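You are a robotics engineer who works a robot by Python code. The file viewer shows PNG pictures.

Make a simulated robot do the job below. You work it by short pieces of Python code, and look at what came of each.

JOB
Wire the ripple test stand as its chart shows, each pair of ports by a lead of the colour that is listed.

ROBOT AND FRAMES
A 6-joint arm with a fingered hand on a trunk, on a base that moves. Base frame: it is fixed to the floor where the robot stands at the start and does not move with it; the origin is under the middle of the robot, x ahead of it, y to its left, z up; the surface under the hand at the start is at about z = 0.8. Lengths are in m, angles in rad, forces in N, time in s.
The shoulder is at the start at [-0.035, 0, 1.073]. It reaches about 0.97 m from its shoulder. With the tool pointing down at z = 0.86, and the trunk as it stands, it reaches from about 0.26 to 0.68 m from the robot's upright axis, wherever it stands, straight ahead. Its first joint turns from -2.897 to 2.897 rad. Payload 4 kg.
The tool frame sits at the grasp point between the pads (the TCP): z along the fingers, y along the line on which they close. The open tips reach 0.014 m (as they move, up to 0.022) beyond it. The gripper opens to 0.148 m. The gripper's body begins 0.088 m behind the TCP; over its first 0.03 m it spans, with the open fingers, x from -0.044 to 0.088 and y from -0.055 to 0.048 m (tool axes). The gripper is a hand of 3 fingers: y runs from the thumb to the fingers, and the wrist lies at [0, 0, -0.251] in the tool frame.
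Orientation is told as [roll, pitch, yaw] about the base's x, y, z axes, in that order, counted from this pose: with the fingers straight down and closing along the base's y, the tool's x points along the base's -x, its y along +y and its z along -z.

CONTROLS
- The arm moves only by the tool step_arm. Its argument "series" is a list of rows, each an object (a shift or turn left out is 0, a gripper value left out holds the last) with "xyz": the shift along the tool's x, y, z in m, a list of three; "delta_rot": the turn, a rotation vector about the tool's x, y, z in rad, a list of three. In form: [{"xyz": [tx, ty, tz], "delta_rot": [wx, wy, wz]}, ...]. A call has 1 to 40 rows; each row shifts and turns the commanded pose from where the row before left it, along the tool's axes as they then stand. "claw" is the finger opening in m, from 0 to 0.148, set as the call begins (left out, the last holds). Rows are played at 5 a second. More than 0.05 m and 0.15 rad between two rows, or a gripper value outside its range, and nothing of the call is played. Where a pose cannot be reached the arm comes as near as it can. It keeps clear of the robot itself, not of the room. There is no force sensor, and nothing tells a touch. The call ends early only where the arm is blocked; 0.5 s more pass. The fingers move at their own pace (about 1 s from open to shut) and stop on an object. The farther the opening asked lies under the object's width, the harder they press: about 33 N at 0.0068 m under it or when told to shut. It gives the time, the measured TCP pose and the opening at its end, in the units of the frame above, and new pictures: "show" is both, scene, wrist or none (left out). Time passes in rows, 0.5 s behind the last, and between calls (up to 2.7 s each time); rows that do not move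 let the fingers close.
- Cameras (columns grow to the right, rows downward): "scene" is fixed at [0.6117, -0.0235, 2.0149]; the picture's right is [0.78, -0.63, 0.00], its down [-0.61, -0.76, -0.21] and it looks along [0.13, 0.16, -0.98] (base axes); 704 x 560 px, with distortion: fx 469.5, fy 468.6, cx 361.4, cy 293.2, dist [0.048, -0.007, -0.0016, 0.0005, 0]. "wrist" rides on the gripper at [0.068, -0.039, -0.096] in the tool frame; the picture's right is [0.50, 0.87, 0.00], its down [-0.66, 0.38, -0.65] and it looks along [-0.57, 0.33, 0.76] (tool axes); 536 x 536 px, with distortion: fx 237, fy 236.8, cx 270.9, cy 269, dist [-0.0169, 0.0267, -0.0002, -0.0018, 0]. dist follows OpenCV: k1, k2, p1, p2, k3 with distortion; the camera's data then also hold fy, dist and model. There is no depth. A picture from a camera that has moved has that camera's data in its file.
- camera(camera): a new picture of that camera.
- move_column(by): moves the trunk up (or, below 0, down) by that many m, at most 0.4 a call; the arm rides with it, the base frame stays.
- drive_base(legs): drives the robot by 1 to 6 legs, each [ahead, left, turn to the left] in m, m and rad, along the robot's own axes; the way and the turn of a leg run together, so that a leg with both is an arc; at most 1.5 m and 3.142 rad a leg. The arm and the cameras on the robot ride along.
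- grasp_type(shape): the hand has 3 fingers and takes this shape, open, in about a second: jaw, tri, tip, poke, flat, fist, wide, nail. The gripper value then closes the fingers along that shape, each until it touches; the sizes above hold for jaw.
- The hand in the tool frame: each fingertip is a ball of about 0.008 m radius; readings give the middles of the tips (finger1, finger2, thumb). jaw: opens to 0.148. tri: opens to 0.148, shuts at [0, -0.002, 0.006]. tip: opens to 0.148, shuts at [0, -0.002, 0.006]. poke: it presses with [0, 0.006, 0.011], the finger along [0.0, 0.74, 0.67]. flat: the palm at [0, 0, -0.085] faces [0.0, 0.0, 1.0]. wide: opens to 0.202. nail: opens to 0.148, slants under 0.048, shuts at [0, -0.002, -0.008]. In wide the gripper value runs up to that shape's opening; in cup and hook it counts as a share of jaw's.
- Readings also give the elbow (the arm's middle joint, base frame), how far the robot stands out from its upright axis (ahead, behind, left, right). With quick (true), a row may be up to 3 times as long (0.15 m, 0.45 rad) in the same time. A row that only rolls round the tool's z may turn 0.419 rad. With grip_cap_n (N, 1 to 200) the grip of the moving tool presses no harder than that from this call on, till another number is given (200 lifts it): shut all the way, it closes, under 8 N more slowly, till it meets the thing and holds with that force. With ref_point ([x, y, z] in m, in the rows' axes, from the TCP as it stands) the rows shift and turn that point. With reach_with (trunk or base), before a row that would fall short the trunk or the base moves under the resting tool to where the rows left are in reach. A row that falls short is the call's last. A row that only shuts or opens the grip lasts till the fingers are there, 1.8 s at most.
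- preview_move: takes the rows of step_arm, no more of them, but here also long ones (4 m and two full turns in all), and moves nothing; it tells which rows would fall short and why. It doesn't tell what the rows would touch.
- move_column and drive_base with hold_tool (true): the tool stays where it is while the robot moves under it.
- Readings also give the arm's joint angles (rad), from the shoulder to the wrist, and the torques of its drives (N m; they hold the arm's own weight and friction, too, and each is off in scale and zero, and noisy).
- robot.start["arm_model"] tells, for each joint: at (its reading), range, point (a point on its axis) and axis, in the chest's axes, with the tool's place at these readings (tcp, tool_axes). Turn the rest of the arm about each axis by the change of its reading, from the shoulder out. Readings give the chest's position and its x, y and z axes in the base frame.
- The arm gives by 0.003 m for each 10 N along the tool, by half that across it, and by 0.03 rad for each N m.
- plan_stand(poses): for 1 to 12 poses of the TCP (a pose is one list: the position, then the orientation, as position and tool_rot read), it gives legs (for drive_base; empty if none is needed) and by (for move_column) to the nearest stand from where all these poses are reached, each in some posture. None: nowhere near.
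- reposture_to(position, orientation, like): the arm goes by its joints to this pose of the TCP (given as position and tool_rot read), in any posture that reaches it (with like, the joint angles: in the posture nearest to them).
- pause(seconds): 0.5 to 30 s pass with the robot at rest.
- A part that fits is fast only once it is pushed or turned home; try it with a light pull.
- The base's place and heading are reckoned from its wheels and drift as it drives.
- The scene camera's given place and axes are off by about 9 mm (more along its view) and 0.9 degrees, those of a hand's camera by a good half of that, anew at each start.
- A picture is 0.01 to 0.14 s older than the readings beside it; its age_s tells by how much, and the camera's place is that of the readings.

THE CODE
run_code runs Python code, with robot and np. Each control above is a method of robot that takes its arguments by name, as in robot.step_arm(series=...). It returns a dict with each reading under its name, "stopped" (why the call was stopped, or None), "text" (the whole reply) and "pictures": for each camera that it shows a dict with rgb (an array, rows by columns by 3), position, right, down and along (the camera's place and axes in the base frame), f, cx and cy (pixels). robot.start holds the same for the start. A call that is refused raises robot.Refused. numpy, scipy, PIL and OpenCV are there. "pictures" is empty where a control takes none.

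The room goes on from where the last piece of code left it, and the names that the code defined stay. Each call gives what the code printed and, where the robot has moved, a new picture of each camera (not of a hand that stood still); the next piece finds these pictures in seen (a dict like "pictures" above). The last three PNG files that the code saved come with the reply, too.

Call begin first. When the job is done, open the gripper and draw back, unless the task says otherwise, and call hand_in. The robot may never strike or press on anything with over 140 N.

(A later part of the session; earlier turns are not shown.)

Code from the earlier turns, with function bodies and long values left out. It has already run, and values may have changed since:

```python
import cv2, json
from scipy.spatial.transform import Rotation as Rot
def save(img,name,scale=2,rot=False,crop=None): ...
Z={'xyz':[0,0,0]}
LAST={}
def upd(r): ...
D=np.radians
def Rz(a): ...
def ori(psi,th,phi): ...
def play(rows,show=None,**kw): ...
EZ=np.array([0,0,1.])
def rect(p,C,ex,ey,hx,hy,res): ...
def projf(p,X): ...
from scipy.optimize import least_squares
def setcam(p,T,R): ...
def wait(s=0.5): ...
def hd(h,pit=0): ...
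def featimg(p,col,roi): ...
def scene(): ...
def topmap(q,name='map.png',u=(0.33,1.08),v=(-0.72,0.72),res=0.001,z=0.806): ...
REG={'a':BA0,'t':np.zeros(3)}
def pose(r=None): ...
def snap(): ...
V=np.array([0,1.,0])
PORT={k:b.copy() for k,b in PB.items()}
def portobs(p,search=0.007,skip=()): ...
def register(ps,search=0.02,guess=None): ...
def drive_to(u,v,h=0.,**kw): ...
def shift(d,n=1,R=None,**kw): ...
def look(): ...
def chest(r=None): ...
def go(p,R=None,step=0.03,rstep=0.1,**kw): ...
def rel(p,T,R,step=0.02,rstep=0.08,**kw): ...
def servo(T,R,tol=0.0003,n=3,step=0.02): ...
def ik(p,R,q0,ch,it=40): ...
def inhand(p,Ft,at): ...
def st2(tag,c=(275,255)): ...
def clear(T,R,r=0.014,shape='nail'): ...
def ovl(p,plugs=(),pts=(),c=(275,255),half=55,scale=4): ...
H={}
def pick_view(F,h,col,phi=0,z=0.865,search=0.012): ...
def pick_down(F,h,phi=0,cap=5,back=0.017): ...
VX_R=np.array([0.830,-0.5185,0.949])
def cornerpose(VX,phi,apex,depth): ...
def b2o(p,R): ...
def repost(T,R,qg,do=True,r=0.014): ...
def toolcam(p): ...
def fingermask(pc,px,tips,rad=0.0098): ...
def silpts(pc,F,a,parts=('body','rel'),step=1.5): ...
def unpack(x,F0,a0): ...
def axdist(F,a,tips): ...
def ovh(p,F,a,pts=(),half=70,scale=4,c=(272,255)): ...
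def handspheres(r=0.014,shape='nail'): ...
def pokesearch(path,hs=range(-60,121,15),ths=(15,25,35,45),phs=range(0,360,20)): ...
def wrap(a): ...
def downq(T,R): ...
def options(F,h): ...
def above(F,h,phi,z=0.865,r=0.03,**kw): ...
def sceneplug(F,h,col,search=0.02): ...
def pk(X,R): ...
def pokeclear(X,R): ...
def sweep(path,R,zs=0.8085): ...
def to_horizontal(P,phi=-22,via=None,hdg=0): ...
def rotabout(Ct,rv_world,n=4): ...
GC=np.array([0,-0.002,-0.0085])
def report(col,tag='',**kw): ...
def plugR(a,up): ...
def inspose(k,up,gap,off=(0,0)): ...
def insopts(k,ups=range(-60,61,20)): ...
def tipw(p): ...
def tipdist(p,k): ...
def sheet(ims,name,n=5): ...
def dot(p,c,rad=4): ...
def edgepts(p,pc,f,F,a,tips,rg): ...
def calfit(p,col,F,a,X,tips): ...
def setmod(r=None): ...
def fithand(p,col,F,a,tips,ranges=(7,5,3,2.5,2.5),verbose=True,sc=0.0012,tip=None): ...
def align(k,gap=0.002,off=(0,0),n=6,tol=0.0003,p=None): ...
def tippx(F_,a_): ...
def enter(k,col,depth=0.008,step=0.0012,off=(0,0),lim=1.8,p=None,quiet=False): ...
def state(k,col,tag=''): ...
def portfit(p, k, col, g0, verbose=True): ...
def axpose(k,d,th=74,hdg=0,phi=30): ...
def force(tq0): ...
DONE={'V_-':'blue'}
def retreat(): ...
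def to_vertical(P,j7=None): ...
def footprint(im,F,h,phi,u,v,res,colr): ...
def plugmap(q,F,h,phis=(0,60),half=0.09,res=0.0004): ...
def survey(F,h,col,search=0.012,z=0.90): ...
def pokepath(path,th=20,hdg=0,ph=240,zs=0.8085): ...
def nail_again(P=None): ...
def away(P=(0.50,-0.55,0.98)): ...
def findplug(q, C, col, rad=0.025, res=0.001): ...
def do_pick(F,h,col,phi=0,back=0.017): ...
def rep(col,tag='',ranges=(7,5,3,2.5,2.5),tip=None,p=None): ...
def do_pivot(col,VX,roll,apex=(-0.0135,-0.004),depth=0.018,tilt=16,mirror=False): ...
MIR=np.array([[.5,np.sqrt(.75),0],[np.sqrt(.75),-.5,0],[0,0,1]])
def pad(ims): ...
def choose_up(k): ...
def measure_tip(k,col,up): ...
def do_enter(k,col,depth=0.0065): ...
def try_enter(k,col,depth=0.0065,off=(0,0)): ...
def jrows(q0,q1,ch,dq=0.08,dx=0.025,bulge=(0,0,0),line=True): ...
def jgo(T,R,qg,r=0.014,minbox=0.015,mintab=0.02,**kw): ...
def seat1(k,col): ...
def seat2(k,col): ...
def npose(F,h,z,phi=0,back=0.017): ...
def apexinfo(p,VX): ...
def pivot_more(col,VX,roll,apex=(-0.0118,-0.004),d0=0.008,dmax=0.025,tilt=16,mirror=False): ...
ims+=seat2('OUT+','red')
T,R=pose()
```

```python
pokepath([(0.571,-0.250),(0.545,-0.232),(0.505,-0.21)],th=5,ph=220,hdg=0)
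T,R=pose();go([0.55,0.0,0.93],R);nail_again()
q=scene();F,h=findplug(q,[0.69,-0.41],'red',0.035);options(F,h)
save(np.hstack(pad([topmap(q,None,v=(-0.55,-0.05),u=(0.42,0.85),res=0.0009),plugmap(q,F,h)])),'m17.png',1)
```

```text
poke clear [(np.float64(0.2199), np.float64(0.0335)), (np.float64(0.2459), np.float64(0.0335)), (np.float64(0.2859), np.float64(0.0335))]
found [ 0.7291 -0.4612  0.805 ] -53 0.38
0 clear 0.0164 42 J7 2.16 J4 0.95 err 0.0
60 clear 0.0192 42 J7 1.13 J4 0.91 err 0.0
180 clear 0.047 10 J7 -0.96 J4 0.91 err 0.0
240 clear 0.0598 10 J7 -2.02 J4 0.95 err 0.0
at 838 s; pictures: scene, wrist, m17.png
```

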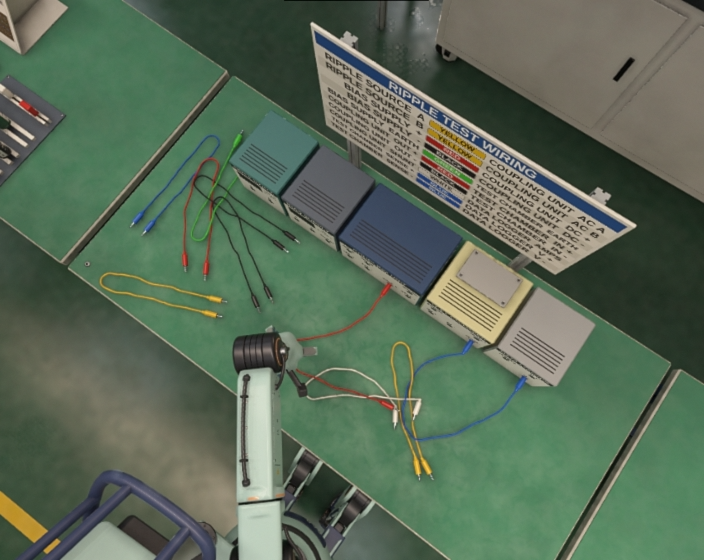

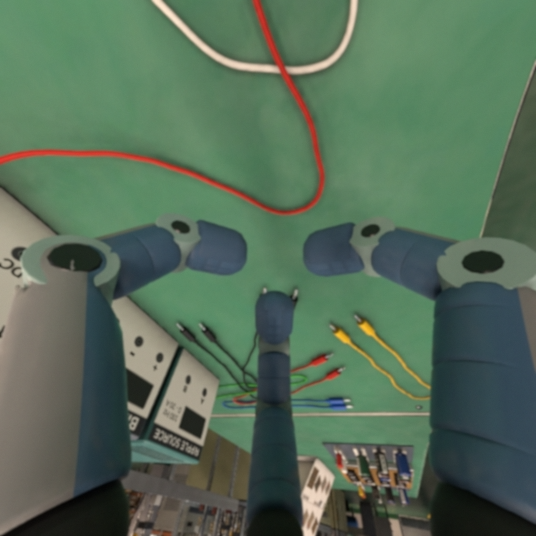

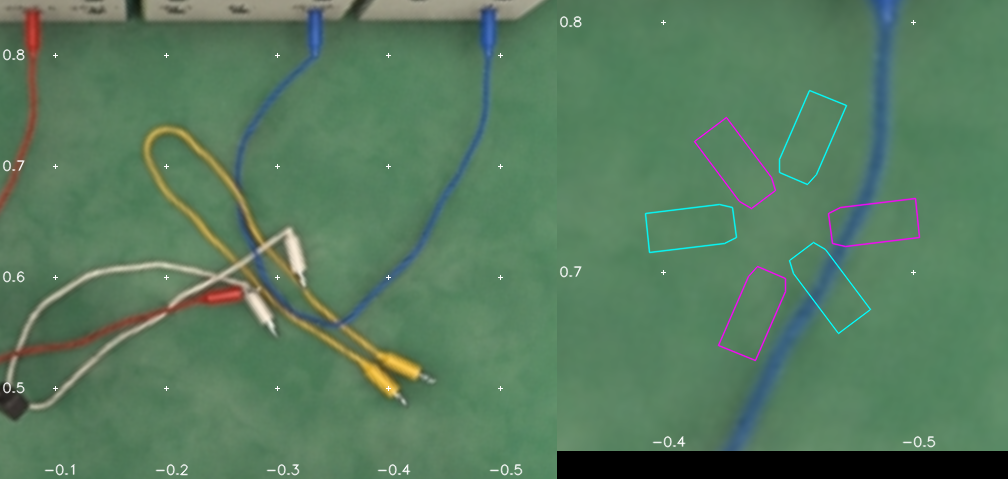

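```python
def sweep(path,R,zs=0.8085,back=0.004):
    go(pk([*path[0],0.845],R),R);p=look();rel(p,pk([*path[0],0.82],R),R);p=look();rel(p,pk([*path[0],zs],R),R,0.005)
    for A,Bq in zip(path[:-1],path[1:]):
        d=np.r_[np.array(Bq)-np.array(A),0];shift(d,int(np.ceil(np.linalg.norm(d)/0.01)))
    shift(np.r_[-d[:2]/np.linalg.norm(d)*back,0.001],1+int(back/0.01));shift([0,0,0.04],2)
def pokepath(path,th=20,hdg=0,ph=240,zs=0.8085,back=0.004):
    R=ori(hdg,th,ph);c=min(pokeclear([*x,0.809],R)[0] for x in path);assert c>0.003,c
    if LAST['shape']!='poke': upd(robot.grasp_type(shape='poke'))
    T=pk([*path[0],0.875],R);q0,e=downq(T,ori(hdg,0,ph));q1,e=ik(T,R,q0,chest())
    for x in path:
        q1,e=ik(pk([*x,0.809],R),R,q1,chest());assert e<1e-3 and abs(q1[6])<2.97,(x,q1,e)
    jgo(T,R,q0,minbox=-0.01);sweep(path,R,zs,back);shift([0,0,0.03],2)
def rebase(u,v,look_v=None):
    T,R=pose();assert T[2]>0.9
    drive_to(u,v);lv=np.clip(v if look_v is None else look_v,-0.35,0.25);ps=[]
    for dv,h_ in((-0.06,5),(0.06,-5)):
        P=np.array([0.66,lv+dv,0.94]);R=ori(h_,12,150);q,e=downq(P,ori(h_,0,150));jgo(P,R,q,r=0.08,claw=0.148,minbox=0.005);wait();ps.append(snap())
    register(ps,0.012);play([Z]*3,claw=0.03)
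def register(ps,search=0.02):
    O=[portobs(p,search,skip=DONE) for p in ps]
    def f(x):
        a=REG['a']+x[0];t=REG['t']+np.r_[x[1:3],0];out=[]
        for i,(p,o) in enumerate(zip(ps,O)):
            e=x[3+6*i:9+6*i];M=Rz(-a);q=setcam(dict(p),M@(p['To']-t)+e[:3],Rot.from_rotvec(e[3:]).as_matrix()@M@p['Ro'])
            out+=[(projf(q,PORT[k])[0]-uv)/0.1 for k,uv in o.items()]+[e[:3]/0.0005,e[3:]/0.001]
        return np.concatenate(out+[x[:1]/0.005,x[1:3]/0.005])
    s=least_squares(f,np.zeros(3+6*len(ps)),x_scale=0.001,loss='soft_l1');print('reg',[len(o) for o in O],s.x[:3],'cost',round(s.cost,1))
    REG['a']+=s.x[0];REG['t']=REG['t']+np.r_[s.x[1:3],0]
go([0.58,-0.2,0.95],pose()[1]);rebase(0.13,-0.10)
pokepath([(0.555,0.035),(0.58,0.065),(0.67,0.12),(0.70,0.18),(0.70,0.235)],th=10,ph=150,hdg=20,back=0.035)
T,R=pose();go([0.66,0.27,0.95],R);nail_again()
topmap(scene(),'m18.png',v=(-0.45,0.3),u=(0.42,0.85),res=0.0008);
```

```text
drive None [ 0.129 -0.1   -0.005]
reg [10, 11] [-0.002  -0.0004  0.0017] cost 6.3
goto err [-0.0013 -0.0001 -0.0031] 0.003
at 872 s; pictures: scene, wrist, m18.png
```

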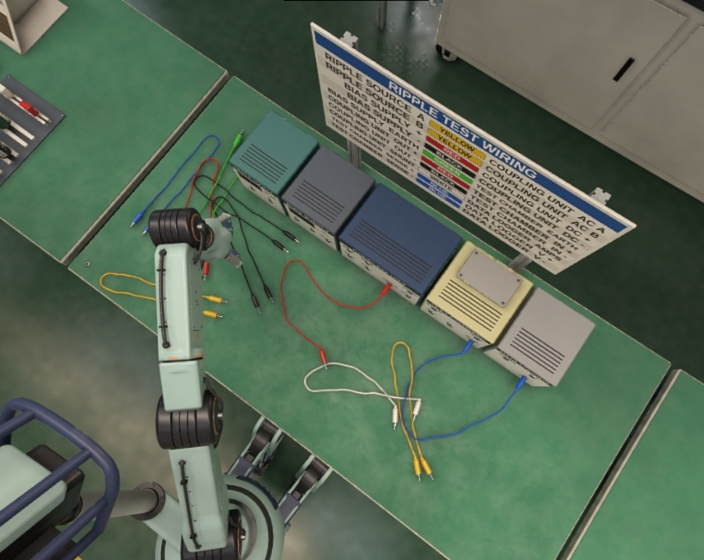

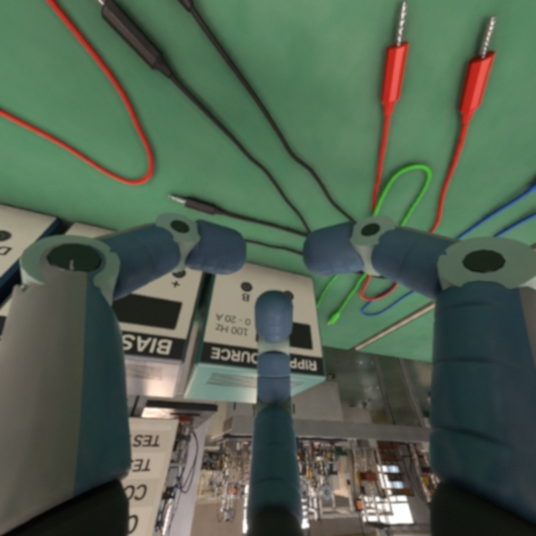

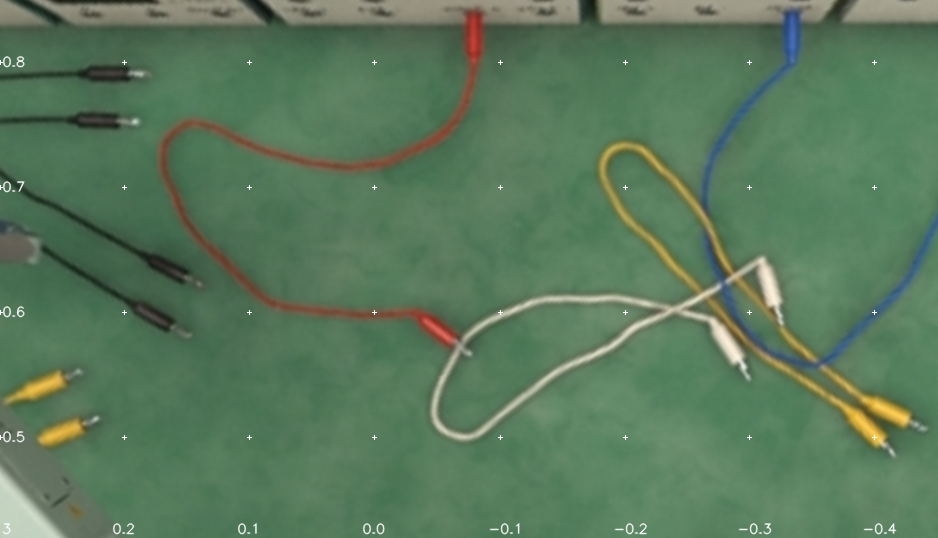

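```python
pokepath([(0.607,-0.078),(0.575,-0.105),(0.54,-0.12)],th=5,ph=150,hdg=0,back=0.02)
T,R=pose();go([0.58,0.16,0.93],R);nail_again()
q=scene();F,h=findplug(q,[0.585,-0.052],'red',0.02);options(F,h)
save(np.hstack(pad([topmap(q,None,v=(-0.45,0.05),u=(0.42,0.85),res=0.001),plugmap(q,F,h)])),'m19.png',1)
```

```text
found [ 0.5781 -0.0626  0.805 ] -124 0.15
0 clear 0.1896 16 J7 -2.4 J4 1.68 err 0.0
60 clear 0.1483 42 J7 2.82 J4 1.66 err 0.0
180 clear 0.1794 4 J7 0.73 J4 1.66 err 0.0
240 clear 0.1896 10 J7 -0.31 J4 1.68 err 0.0
at 891 s; pictures: scene, wrist, m19.png
```

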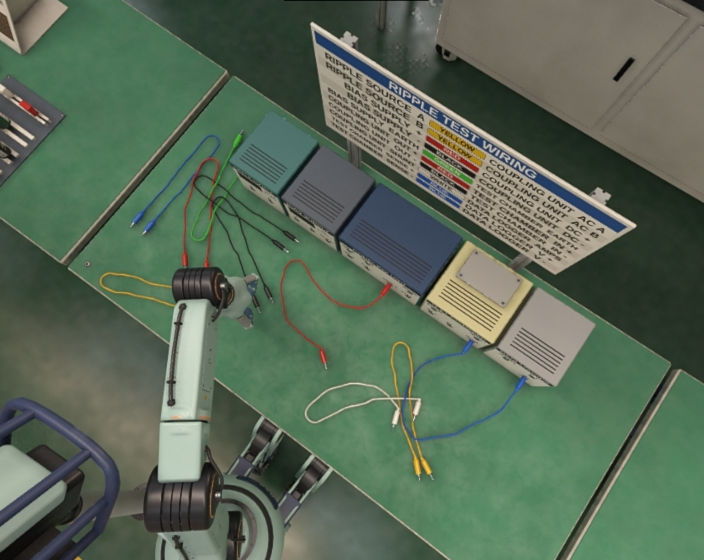

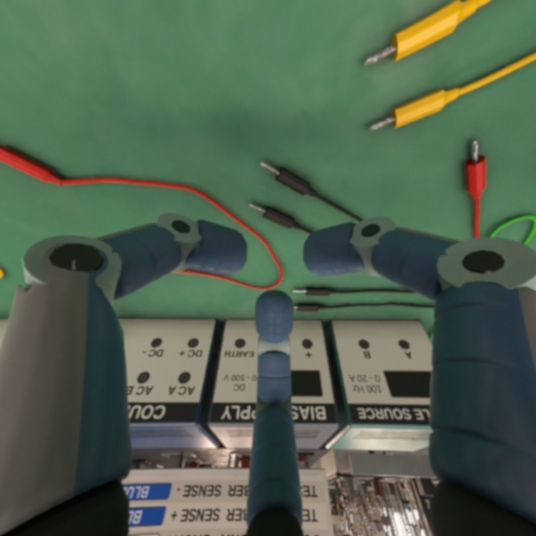

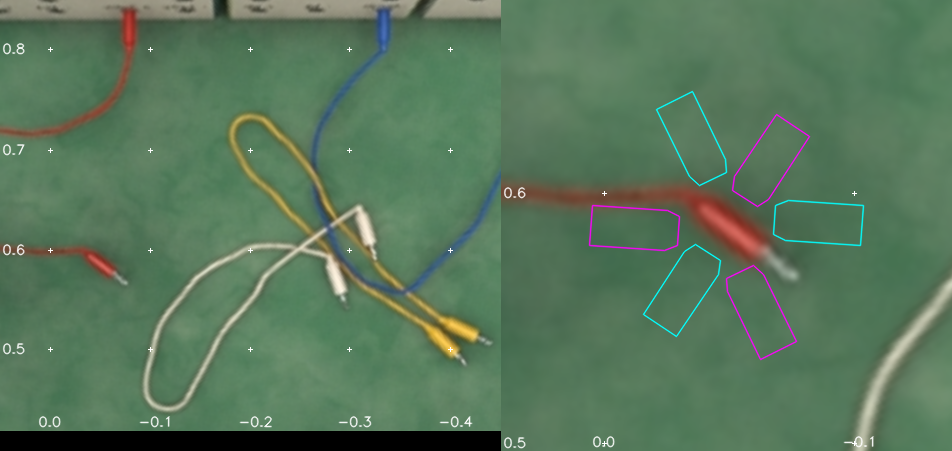

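```python
print(clear(*cornerpose(VX_R,-29,(-0.0122,-0.004),0.018),0.012))
o=do_pick(F,h,'red',0)
shift([0,0,0.03],3)
to_horizontal([0.73,-0.45,0.97],phi=-29,via=[0.62,-0.16,0.94])
o+=do_pivot('red',VX_R,-29,apex=(-0.0122,-0.004))
save(np.hstack(pad(o)),'o43.png',1)
assert H['beta']<43 and H['mad']<0.45
ims=do_enter('IN_+','red');sheet(ims,'o44.png',6)
```

```text
(np.float64(0.001), 8, np.float64(0.0937), 44)
plug [ 0.5759 -0.0619  0.805 ] -126.7 res 0.146 ports 1 clear 0.1926
down [0.0002 0.0003 0.0012] [ 0.0173 -0.004  -0.0054]
held 0.0162 [[0.0114, 0.007, -0.0094], [-0.012, 0.008, -0.0085], [-0.0007, -0.0171, -0.0077]]
Traceback (most recent call last):
  File "code86", line 6, in <module>
    o+=do_pivot('red',VX_R,-29,apex=(-0.0122,-0.004))
       ~~~~~~~~^^^^^^^^^^^^^^^^^^^^^^^^^^^^^^^^^^^^^^
  File "code72", line 17, in do_pivot
    go(*cornerpose(VX,roll,apex,-0.035),0.02)
    ~~^^^^^^^^^^^^^^^^^^^^^^^^^^^^^^^^^^^^^^^
  File "code18", line 5, in go
    if m<0.02 or e>0.002 or s<0.15: raise RuntimeError(f'bad path q={q.round(2)} marg={m:.2f} err={e:.3f} sing={s:.2f}')
                                    ^^^^^^^^^^^^^^^^^^^^^^^^^^^^^^^^^^^^^^^^^^^^^^^^^^^^^^^^^^^^^^^^^^^^^^^^^^^^^^^^^^^^
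RuntimeError: bad path q=[ 0.83  0.59  0.    1.34 -1.   -1.02  3.02] marg=-0.02 err=0.000 sing=1.02
at 921 s; pictures: scene, wrist
```

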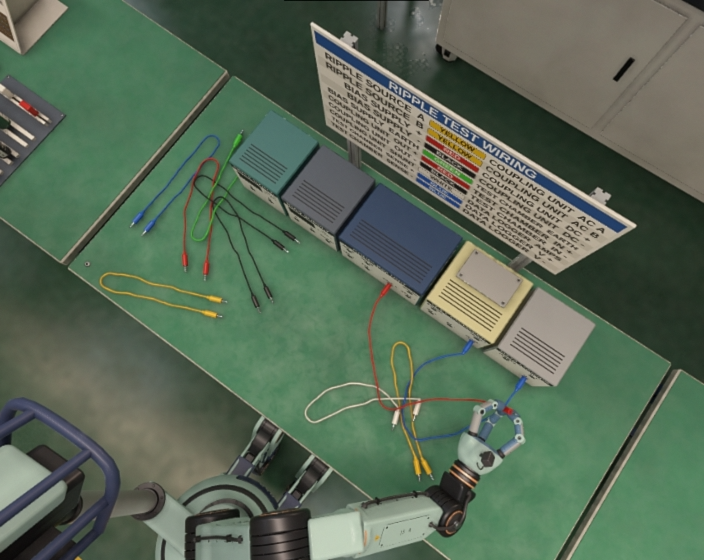

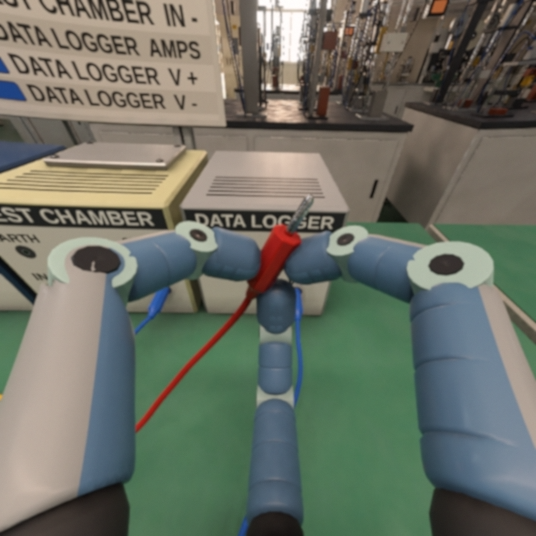

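```python
def slide_base(u,v):
    drive_to(u,v,hold_tool=True);wait();register([snap()],0.012)
slide_base(0.13,-0.25)
o+=do_pivot('red',VX_R,-29,apex=(-0.0122,-0.004))
save(np.hstack(pad(o)),'o43.png',1)
assert H['beta']<43 and H['mad']<0.45
ims=do_enter('IN_+','red');sheet(ims,'o44.png',6)
```

```text
drive None [ 0.129 -0.251 -0.002]
reg [1] [0.0003 0.0028 0.0003] cost 0.1
goto err [-0.0026 -0.0003 -0.0025] 0.002
apex [-12.1  -3.6 -17.2]
piv1 F [18.  -7.   3.5] beta 48 az -15 cross [ 5.  -3.4] ahead 18.0 mad 0.26 1.0 open 0.014 ports 1
piv2 F [18.1 -7.2  3.1] beta 48 az -16 cross [ 5.8 -3.5] ahead 17.3 mad 0.18 1.0 open 0.0139 ports 1
free F [17.9 -6.8  3.4] beta 48 az -15 cross [ 5.2 -3.3] ahead 17.8 mad 0.21 1.0 open 0.0139 ports 1
Traceback (most recent call last):
  File "code87", line 7, in <module>
    assert H['beta']<43 and H['mad']<0.45
           ^^^^^^^^^^^^^^^^^^^^^^^^^^^^^^
AssertionError
at 937 s; pictures: scene, wrist, o43.png
```

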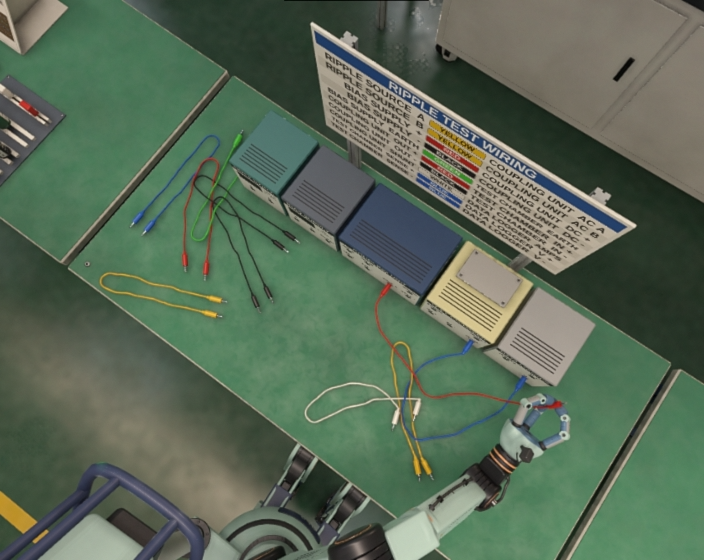

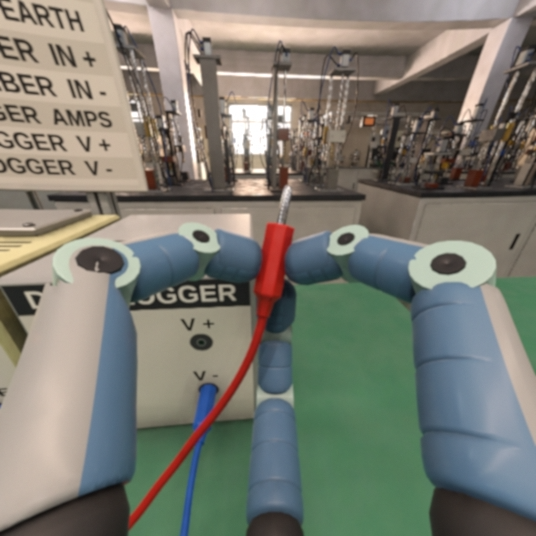

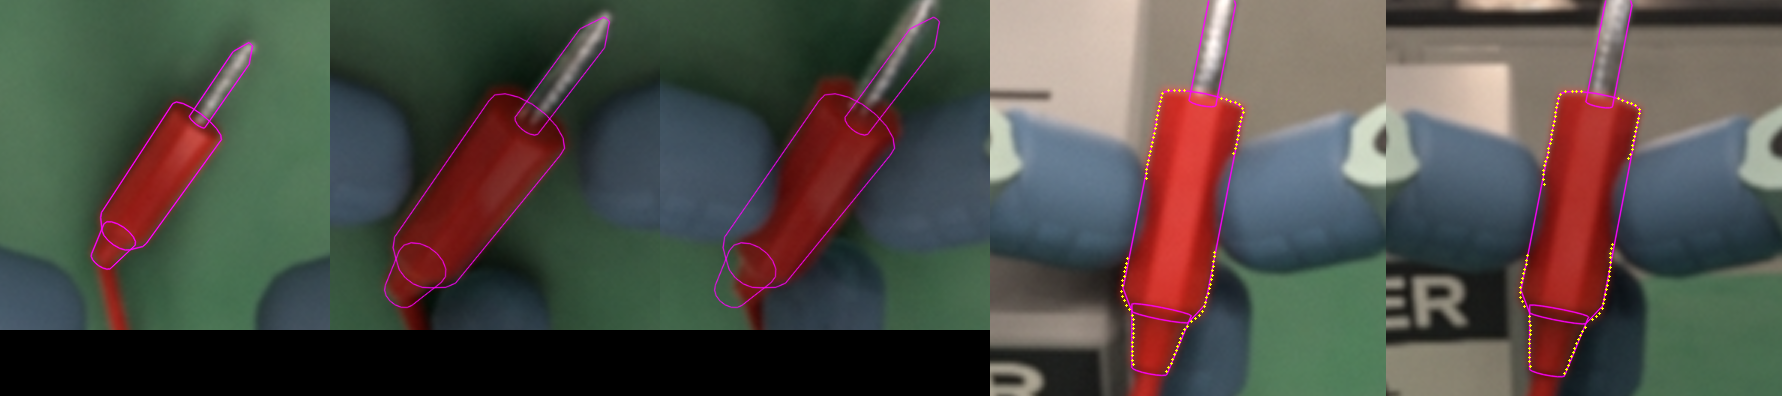

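```python
def pivot_tilt(col,VX,roll,apex=(-0.0125,-0.0035),depth=0.018,tilts=((40,9),(20,9)),mirror=False,fresh=False):
    go(*cornerpose(VX,roll,apex,-0.03 if fresh else -0.012),0.02)
    p=servo(*cornerpose(VX,roll,apex,-0.008 if fresh else 0.004),tol=0.0006,n=3,step=0.006);assert LAST['opening']>0.006
    for d in np.linspace(0 if fresh else 0.008,depth,6 if fresh else 4):
        T,R=cornerpose(VX,roll,apex,d);e=T-p['T'];e[1:]*=0.8;shift(e,2,R=p['R']);p=look()
    if fresh:
        H['at']=np.array([.72,-.12,.68]);H['Ft']=np.array([0.016,-0.006,0.003])
        if mirror: H['at']=MIR@H['at'];H['Ft']=MIR@H['Ft']
    p=rep(col,'piv1',p=p,ranges=(9,7,5,3,2.5));apexinfo(p,VX);ims=[ovh(p,H['Ft'],H['at'],half=66,scale=3,c=(275,258))]
    for az,t in tilts:
        a0=hd(az);a0=MIR@a0 if mirror else a0
        rotabout(GC,pose()[1]@np.cross([0,0,1],a0)*D(t),4);p=rep(col,'tilt');apexinfo(p,VX)
    shift([-0.02,0,0],4);shift([-0.03,0,0.01],3);p=rep(col,'free');ims.append(ovh(p,H['Ft'],H['at'],half=66,scale=3,c=(275,258)))
    print('depth free',clear(*inspose('IN_+',20,0.0),0.013)[0]);return ims
print(clear(*inspose('IN_+',20,0.0),0.013))
o=pivot_tilt('red',VX_R,-22);sheet(o,'o45.png')
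```

```text
(np.float64(0.0151), 2, np.float64(0.0158), 14)
piv1 F [16.8 -6.   3.8] beta 42 az -12 cross [ 6.1 -3.8] ahead 16.5 mad 0.27 1.0 open 0.0129 ports 1
   apex [-12.3  -3.9 -16.9] behind front 34.8 off axis 8.7 clr 0.0019
tilt F [16.4 -6.9  4.1] beta 39 az -16 cross [ 6.6 -4. ] ahead 16.2 mad 0.21 1.0 open 0.0135 ports 1
   apex [-11.1  -2.2 -19.1] behind front 35.5 off axis 7.6 clr 0.0013
tilt F [15.8 -7.2  4.5] beta 35 az -21 cross [ 7.4 -3.9] ahead 15.8 mad 0.29 1.0 open 0.0124 ports 1
   apex [ -9.6  -1.9 -19.5] behind front 34.4 off axis 8.5 clr 0.0003
free F [16.6 -6.9  4.3] beta 39 az -15 cross [ 6.6 -4.1] ahead 16.5 mad 0.13 1.0 open 0.0122 ports 1
depth free 0.0173
at 947 s; pictures: scene, wrist, o45.png
```

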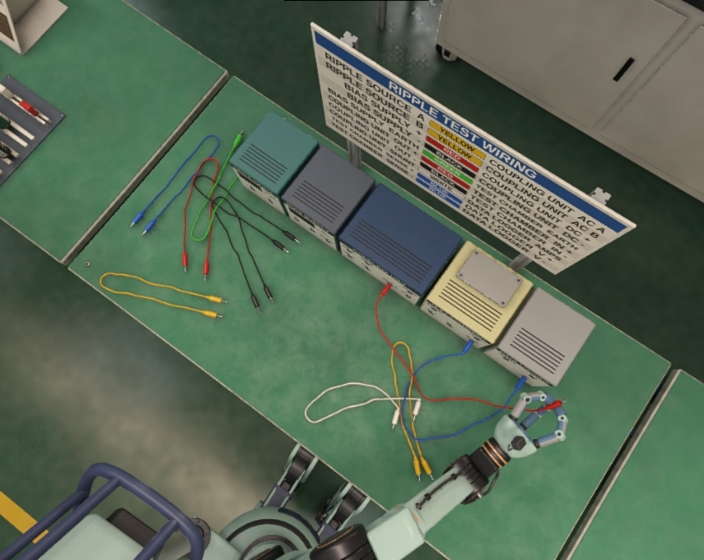

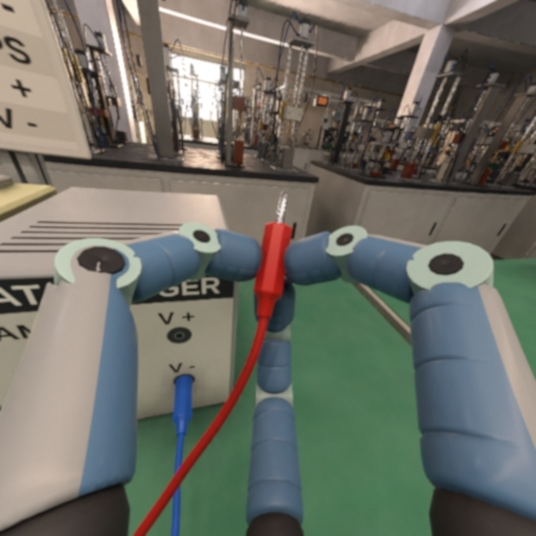

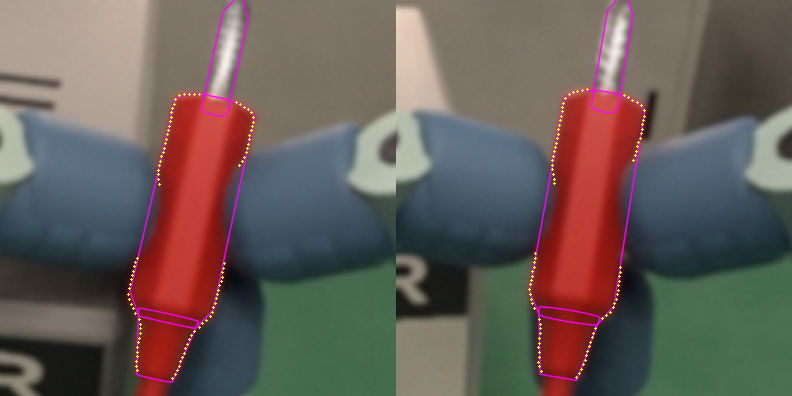

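```python
def finish(k,col,name):
    ims=do_enter(k,col);sheet(ims,name+'a.png',6)
    if H['depth']<0.0045: print('NOT IN');return False
    return seat(k,col,name)
def seat(k,col,name):
    ims=seat1(k,col);sheet(ims,name+'b.png',6);ims+=seat2(k,col);sheet(ims[1:],name+'b.png',6);retreat();return True
if finish('IN_+','red','o46'):
    to_vertical([0.55,-0.60,0.96]);topmap(scene(),'m20.png',v=(-0.55,0.3),u=(0.40,0.87),res=0.0008)
```

```text
up 15 [ 1.44 -0.66  0.01] tab 0.0185
near F [16.4 -6.4  4.5] beta 39 az -17 cross [ 6.4 -3.3] ahead 16.7 mad 0.23 0.95 open 0.0114 ports 4
glint-model [-0.2  1.7] strength 13.3
tip F [15.5 -5.9  5.4] beta 36 az -16 cross [ 5.9 -3.1] ahead 17.2 mad 0.21 0.95 open 0.0114 ports 3
aligned 4 [-1.6  0.5 -0.5] ang [-2.5 -2.2] ports ['TC_E']
resisted at [6.3 0.4 0.5] steps 7
gap,clr [(12.2, 12.0), (11.7, 11.0), (9.4, 8.2), (6.9, 5.7)]
IN_+ gap 6.9 lean [-0.5  3.2] n 123 / 123 mad 0.2 ports 3
push (moved,F) [(1.8, 7), (3.0, 6), (4.0, 12), (6.2, 12), (8.5, 9), (8.7, 14), (9.4, 16), (9.8, 21)] g0 6.9 clr 0.0058
pull 7.5 [-5.1 -0.5  0.2]
at 990 s; pictures: scene, wrist, o46a.png, o46b.png, m20.png
```

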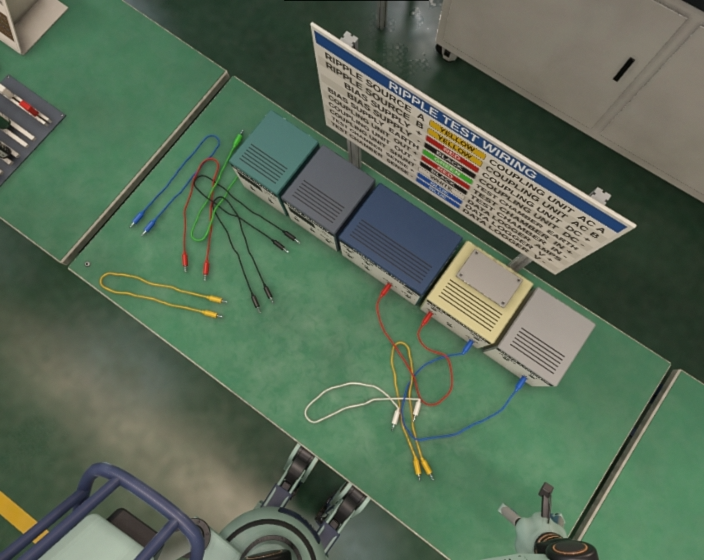

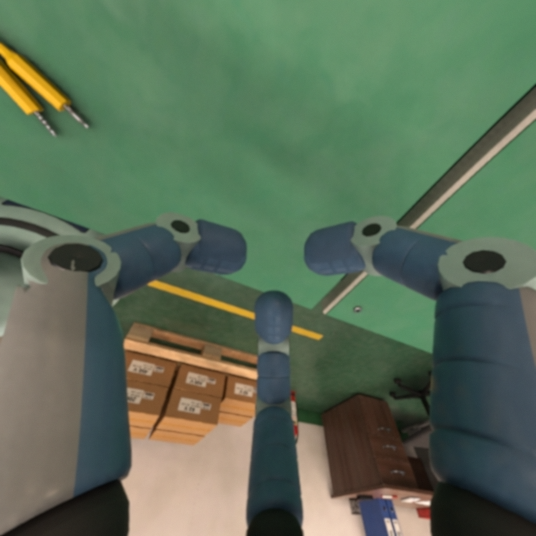

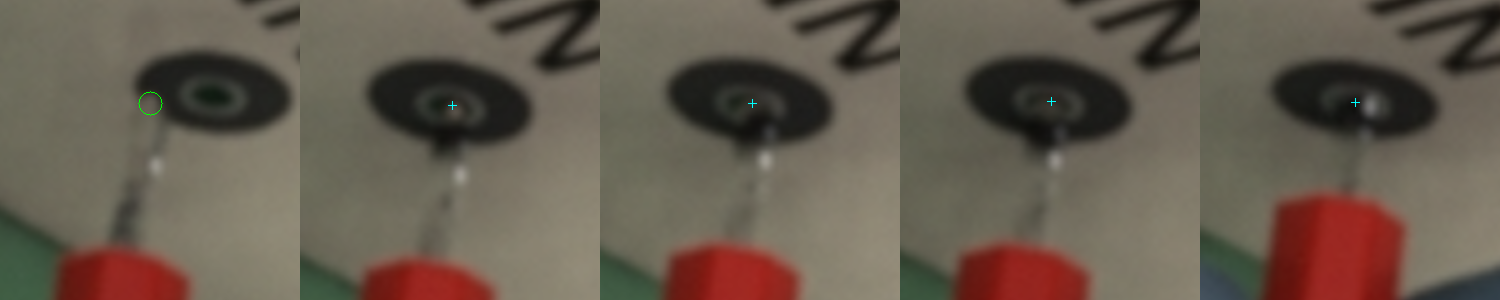

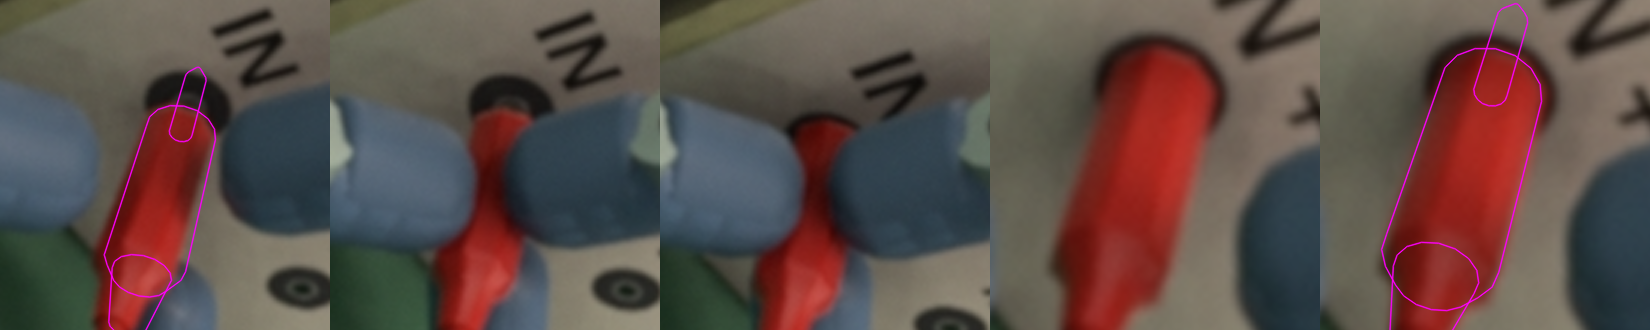

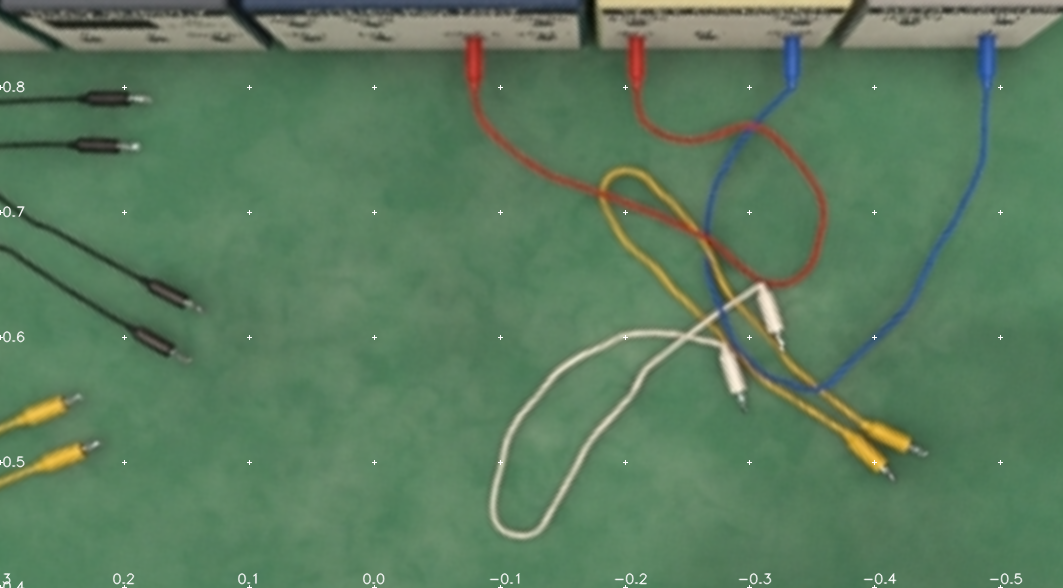

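```python
to_vertical([0.58,-0.25,0.97]);rebase(0.13,0.25)
play([Z]*3,claw=0.148)
go([0.71,0.40,0.95],ori(5,40,150),0.04,0.12);wait();p=look();print(p['nport'])
im=rect(p,np.array([0.830,0.38,0.93]),-V,-EZ,0.04,0.05,0.0002).copy()
for vv in(0.39,0.40,0.41): cv2.line(im,(int((0.42-vv)/0.0002),0),(int((0.42-vv)/0.0002),130),(0,255,255),1)
cv2.line(im,(0,int((0.98-0.949)/0.0002)),(60,int((0.98-0.949)/0.0002)),(0,255,255),1)
go([0.69,0.45,0.90],ori(0,-10,150),0.04,0.12);wait();p=look()
save(np.hstack(pad([topmap(p,None,u=(0.62,0.92),v=(0.32,0.60),res=0.0003),im])),'m21.png',1)
```

```text
drive None [ 0.132  0.246 -0.009]
reg [8, 5] [-0.0066 -0.003   0.0006] cost 2.9
2
at 1016 s; pictures: scene, wrist, m21.png
```

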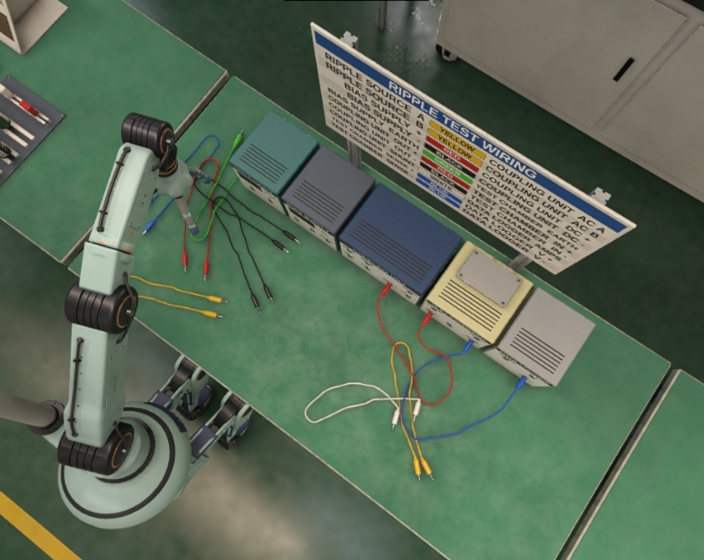

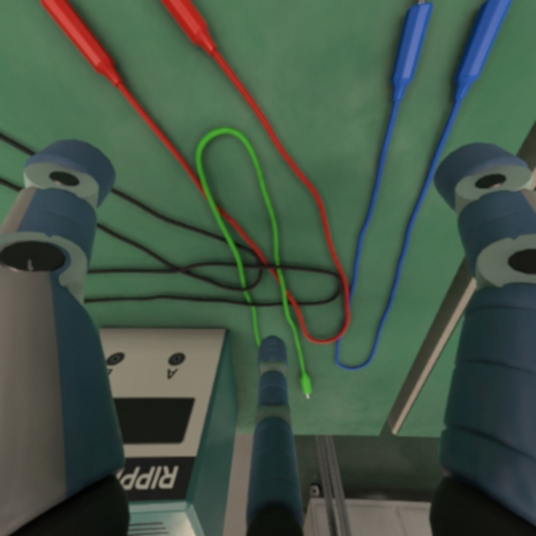

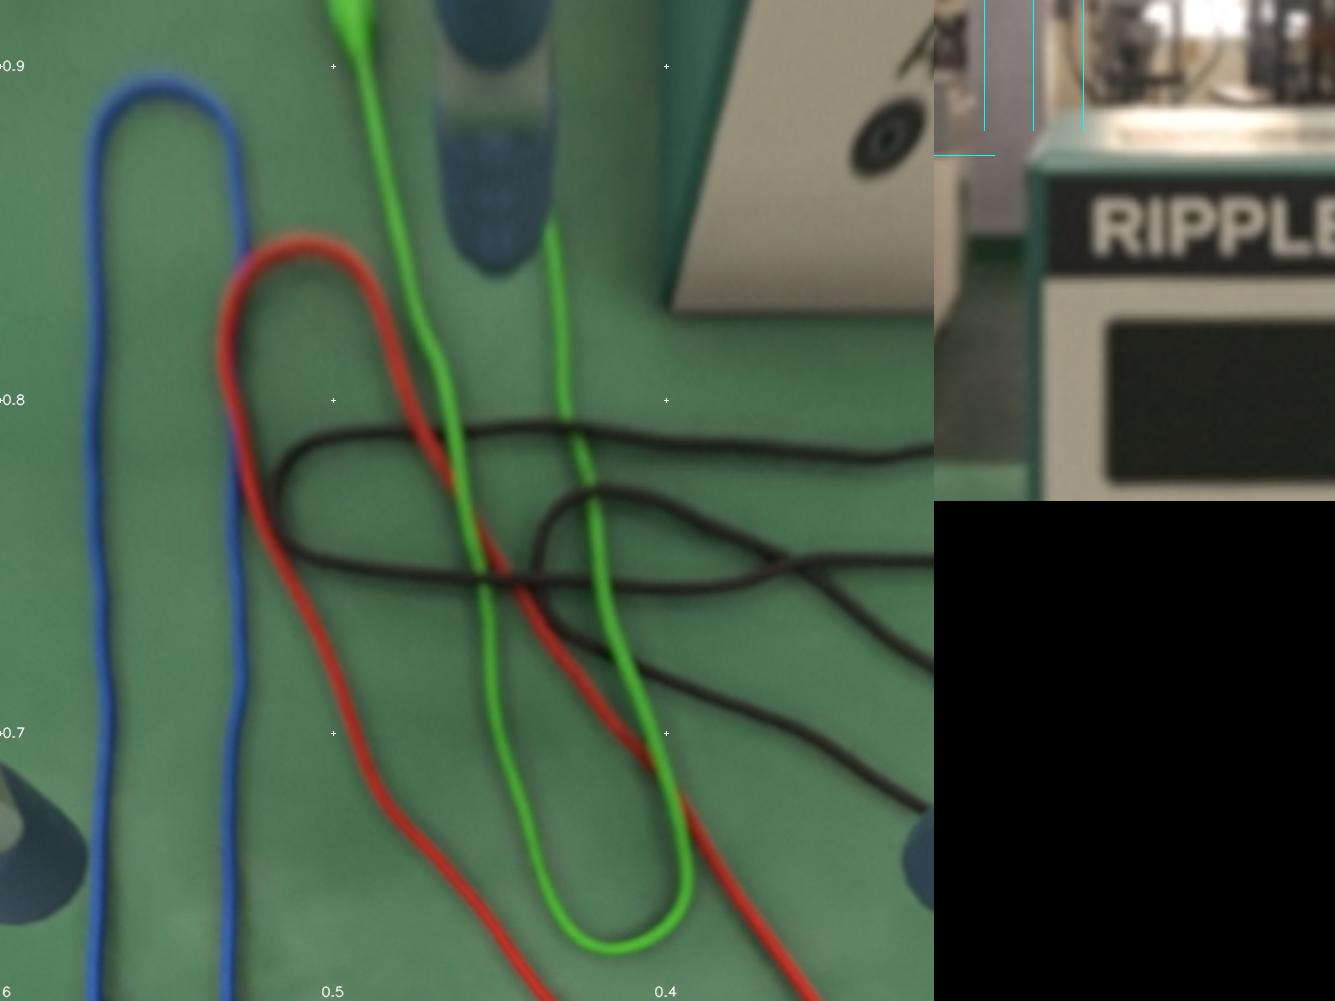

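```python
VX_L=np.array([0.830,0.4016,0.949])
_fi=featimg
def featimg(p,col,roi):
    if col!='black': return _fi(p,col,roi)
    im=p['rgb'].astype(float);q=im[roi];g=q[(q[:,1]>1.25*q[:,0])&(q[:,1]>1.1*q[:,2])];gb=np.median(g[:,1]) if len(g)>10 else 110
    lum=np.clip((0.85*gb-im[...,1])/(0.85*gb-0.4*gb),0,1);ch_=np.clip(1-(im[...,1]-im[...,0])/(0.33*np.maximum(im[...,1],25)),0,1)
    return np.where(im[...,1]<0.95*gb,np.sqrt(lum*ch_) if p['f']<300 else lum,0)
go([0.62,0.30,0.93],ori(0,0,150),claw=0.03);rebase(0.13,0.0)
q=scene();F,h=findplug(q,[0.635,0.165],'black',0.008);options(F,h)
o=do_pick(F,h,'black',0);save(np.hstack(pad(o)),'o47.png',1)
shift([0,0,0.04],3);T,R=pose();go([0.63,-0.15,0.87],R,0.012)
topmap(scene(),'m22.png',v=(-0.2,0.65),u=(0.40,0.98),res=0.0009);
```

```text
drive None [ 0.129 -0.    -0.004]
reg [10, 9] [-0.003   0.0001  0.0005] cost 7.1
found [0.6326 0.1497 0.805 ] -128 0.64
0 clear 0.1364 16 J7 -2.1 J4 1.37 err 0.0
60 clear 0.0968 42 J7 3.12 J4 1.35 err 0.0
180 clear 0.1222 4 J7 1.02 J4 1.35 err 0.0
240 clear 0.1364 10 J7 -0.01 J4 1.37 err 0.0
plug [0.628 0.151 0.805] -117.5 res 0.411 ports 0 clear 0.1385
Traceback (most recent call last):
  File "code91", line 11, in <module>
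    o=do_pick(F,h,'black',0);save(np.hstack(pad(o)),'o47.png',1)
  File "code72", line 8, in do_pick
    assert e<0.2 and clear(*npose(F,h,0.80,phi),0.023)[0]>0.002
           ^^^^^^^^^^^^^^^^^^^^^^^^^^^^^^^^^^^^^^^^^^^^^^^^^^^^
AssertionError
at 1032 s; pictures: scene, wrist
```

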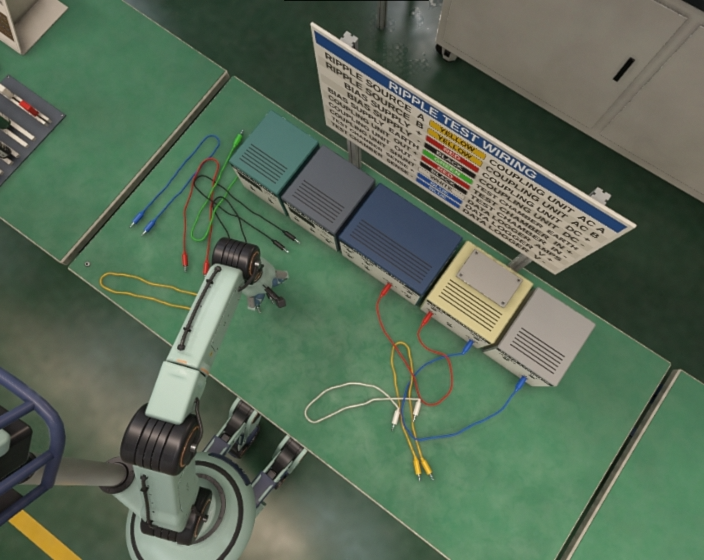

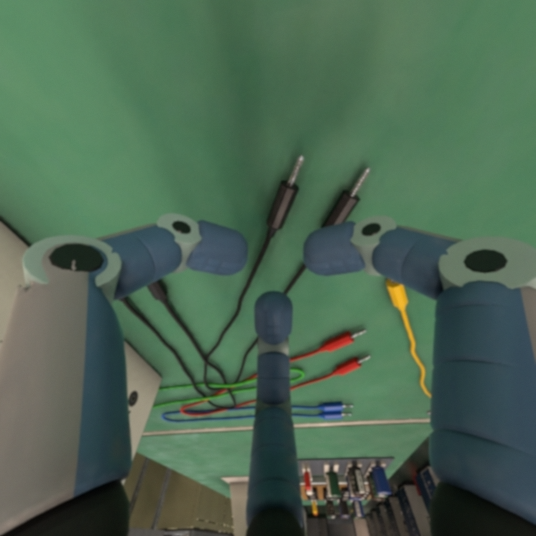

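```python
import inspect
print(H.keys())
try:
    save(H['o'],'o.png')
except Exception as ex:
    print('save err',ex, type(H['o']))
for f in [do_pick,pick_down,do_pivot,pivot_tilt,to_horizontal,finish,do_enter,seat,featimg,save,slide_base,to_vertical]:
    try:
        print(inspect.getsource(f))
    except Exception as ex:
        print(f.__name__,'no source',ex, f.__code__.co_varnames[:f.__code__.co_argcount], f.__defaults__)
```

```text
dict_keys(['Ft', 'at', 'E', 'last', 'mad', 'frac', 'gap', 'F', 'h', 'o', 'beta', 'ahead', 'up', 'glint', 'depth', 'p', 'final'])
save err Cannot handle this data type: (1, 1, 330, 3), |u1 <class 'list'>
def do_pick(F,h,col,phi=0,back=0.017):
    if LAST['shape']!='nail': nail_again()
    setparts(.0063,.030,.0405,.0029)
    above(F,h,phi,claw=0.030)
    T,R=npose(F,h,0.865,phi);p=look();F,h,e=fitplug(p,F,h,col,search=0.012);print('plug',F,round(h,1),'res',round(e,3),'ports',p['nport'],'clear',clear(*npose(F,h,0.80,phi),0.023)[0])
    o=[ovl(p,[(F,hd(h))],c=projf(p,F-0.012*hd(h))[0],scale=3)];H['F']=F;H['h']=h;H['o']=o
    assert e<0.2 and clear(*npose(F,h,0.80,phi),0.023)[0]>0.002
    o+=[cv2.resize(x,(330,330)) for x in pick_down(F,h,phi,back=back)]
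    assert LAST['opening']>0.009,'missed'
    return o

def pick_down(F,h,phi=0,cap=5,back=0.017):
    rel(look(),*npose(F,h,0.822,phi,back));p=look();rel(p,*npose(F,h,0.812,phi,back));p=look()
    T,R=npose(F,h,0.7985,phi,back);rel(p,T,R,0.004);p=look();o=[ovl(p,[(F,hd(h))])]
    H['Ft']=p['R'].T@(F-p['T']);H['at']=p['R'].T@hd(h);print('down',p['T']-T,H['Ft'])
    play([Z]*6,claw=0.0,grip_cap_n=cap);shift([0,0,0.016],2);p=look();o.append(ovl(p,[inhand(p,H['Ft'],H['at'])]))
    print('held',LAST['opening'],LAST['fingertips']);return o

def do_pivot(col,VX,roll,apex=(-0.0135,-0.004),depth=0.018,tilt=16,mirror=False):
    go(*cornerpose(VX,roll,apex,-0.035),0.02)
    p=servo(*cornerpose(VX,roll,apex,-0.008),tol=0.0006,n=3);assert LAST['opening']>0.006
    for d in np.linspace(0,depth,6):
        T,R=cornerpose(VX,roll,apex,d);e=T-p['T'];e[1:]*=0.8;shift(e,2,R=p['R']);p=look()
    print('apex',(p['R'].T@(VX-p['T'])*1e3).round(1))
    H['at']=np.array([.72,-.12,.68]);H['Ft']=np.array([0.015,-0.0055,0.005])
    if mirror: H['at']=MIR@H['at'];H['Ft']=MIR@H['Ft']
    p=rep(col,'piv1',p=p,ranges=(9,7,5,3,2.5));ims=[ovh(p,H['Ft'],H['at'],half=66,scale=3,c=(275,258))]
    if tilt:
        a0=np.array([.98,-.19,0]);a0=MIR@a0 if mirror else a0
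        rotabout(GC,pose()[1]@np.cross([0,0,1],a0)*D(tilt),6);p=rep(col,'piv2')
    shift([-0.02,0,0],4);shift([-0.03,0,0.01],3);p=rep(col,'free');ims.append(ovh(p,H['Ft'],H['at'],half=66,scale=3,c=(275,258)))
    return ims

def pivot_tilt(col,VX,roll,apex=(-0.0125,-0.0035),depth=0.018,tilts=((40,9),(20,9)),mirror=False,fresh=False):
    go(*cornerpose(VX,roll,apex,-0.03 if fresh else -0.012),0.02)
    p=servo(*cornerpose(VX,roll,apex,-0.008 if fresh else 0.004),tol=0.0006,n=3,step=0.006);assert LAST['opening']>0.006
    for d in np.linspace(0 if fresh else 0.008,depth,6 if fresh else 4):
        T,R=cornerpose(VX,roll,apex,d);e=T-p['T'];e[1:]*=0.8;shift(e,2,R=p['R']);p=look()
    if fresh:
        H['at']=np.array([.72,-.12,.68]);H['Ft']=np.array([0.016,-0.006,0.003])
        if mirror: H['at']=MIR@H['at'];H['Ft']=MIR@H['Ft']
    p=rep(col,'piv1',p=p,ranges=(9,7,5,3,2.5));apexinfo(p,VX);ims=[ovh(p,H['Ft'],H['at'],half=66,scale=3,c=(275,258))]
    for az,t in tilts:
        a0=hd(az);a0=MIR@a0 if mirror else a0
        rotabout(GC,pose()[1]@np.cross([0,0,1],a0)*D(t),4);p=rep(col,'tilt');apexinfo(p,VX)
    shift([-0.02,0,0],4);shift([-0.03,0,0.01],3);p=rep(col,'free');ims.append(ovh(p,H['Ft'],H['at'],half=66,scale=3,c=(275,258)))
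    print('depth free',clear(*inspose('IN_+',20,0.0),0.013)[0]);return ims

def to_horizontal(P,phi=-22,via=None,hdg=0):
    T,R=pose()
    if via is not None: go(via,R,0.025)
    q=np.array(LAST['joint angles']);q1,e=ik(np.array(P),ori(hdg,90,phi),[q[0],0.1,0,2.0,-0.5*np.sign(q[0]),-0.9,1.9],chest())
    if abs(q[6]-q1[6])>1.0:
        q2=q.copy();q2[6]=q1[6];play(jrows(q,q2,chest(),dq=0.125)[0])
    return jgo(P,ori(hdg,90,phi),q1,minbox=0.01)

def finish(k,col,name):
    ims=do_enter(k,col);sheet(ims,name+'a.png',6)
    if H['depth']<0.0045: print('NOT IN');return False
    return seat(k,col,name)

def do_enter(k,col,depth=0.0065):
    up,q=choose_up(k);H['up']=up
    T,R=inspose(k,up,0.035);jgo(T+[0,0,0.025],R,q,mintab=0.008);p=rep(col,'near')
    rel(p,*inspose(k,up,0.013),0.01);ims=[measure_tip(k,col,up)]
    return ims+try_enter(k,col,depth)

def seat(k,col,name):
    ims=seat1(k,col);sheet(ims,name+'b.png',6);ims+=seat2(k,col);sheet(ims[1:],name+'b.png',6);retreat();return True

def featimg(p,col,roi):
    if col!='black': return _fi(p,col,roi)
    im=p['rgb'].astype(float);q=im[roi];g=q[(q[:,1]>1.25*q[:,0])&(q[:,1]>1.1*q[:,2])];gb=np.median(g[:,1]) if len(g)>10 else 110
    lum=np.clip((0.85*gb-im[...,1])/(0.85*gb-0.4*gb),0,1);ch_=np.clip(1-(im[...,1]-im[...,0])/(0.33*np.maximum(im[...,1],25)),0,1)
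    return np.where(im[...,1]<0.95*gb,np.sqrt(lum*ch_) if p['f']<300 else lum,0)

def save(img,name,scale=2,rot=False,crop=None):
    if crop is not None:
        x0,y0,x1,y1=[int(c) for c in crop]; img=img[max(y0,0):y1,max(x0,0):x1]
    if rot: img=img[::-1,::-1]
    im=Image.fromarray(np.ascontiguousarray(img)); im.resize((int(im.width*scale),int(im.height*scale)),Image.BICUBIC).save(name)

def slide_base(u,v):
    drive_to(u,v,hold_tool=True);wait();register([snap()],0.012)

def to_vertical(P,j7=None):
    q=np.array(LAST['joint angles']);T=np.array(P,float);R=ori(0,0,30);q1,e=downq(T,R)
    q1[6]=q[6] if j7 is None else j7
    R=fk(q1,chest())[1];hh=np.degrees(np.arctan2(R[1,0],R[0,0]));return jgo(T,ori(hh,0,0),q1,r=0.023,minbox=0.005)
at 1032 s; pictures: none, as the robot has not moved
```

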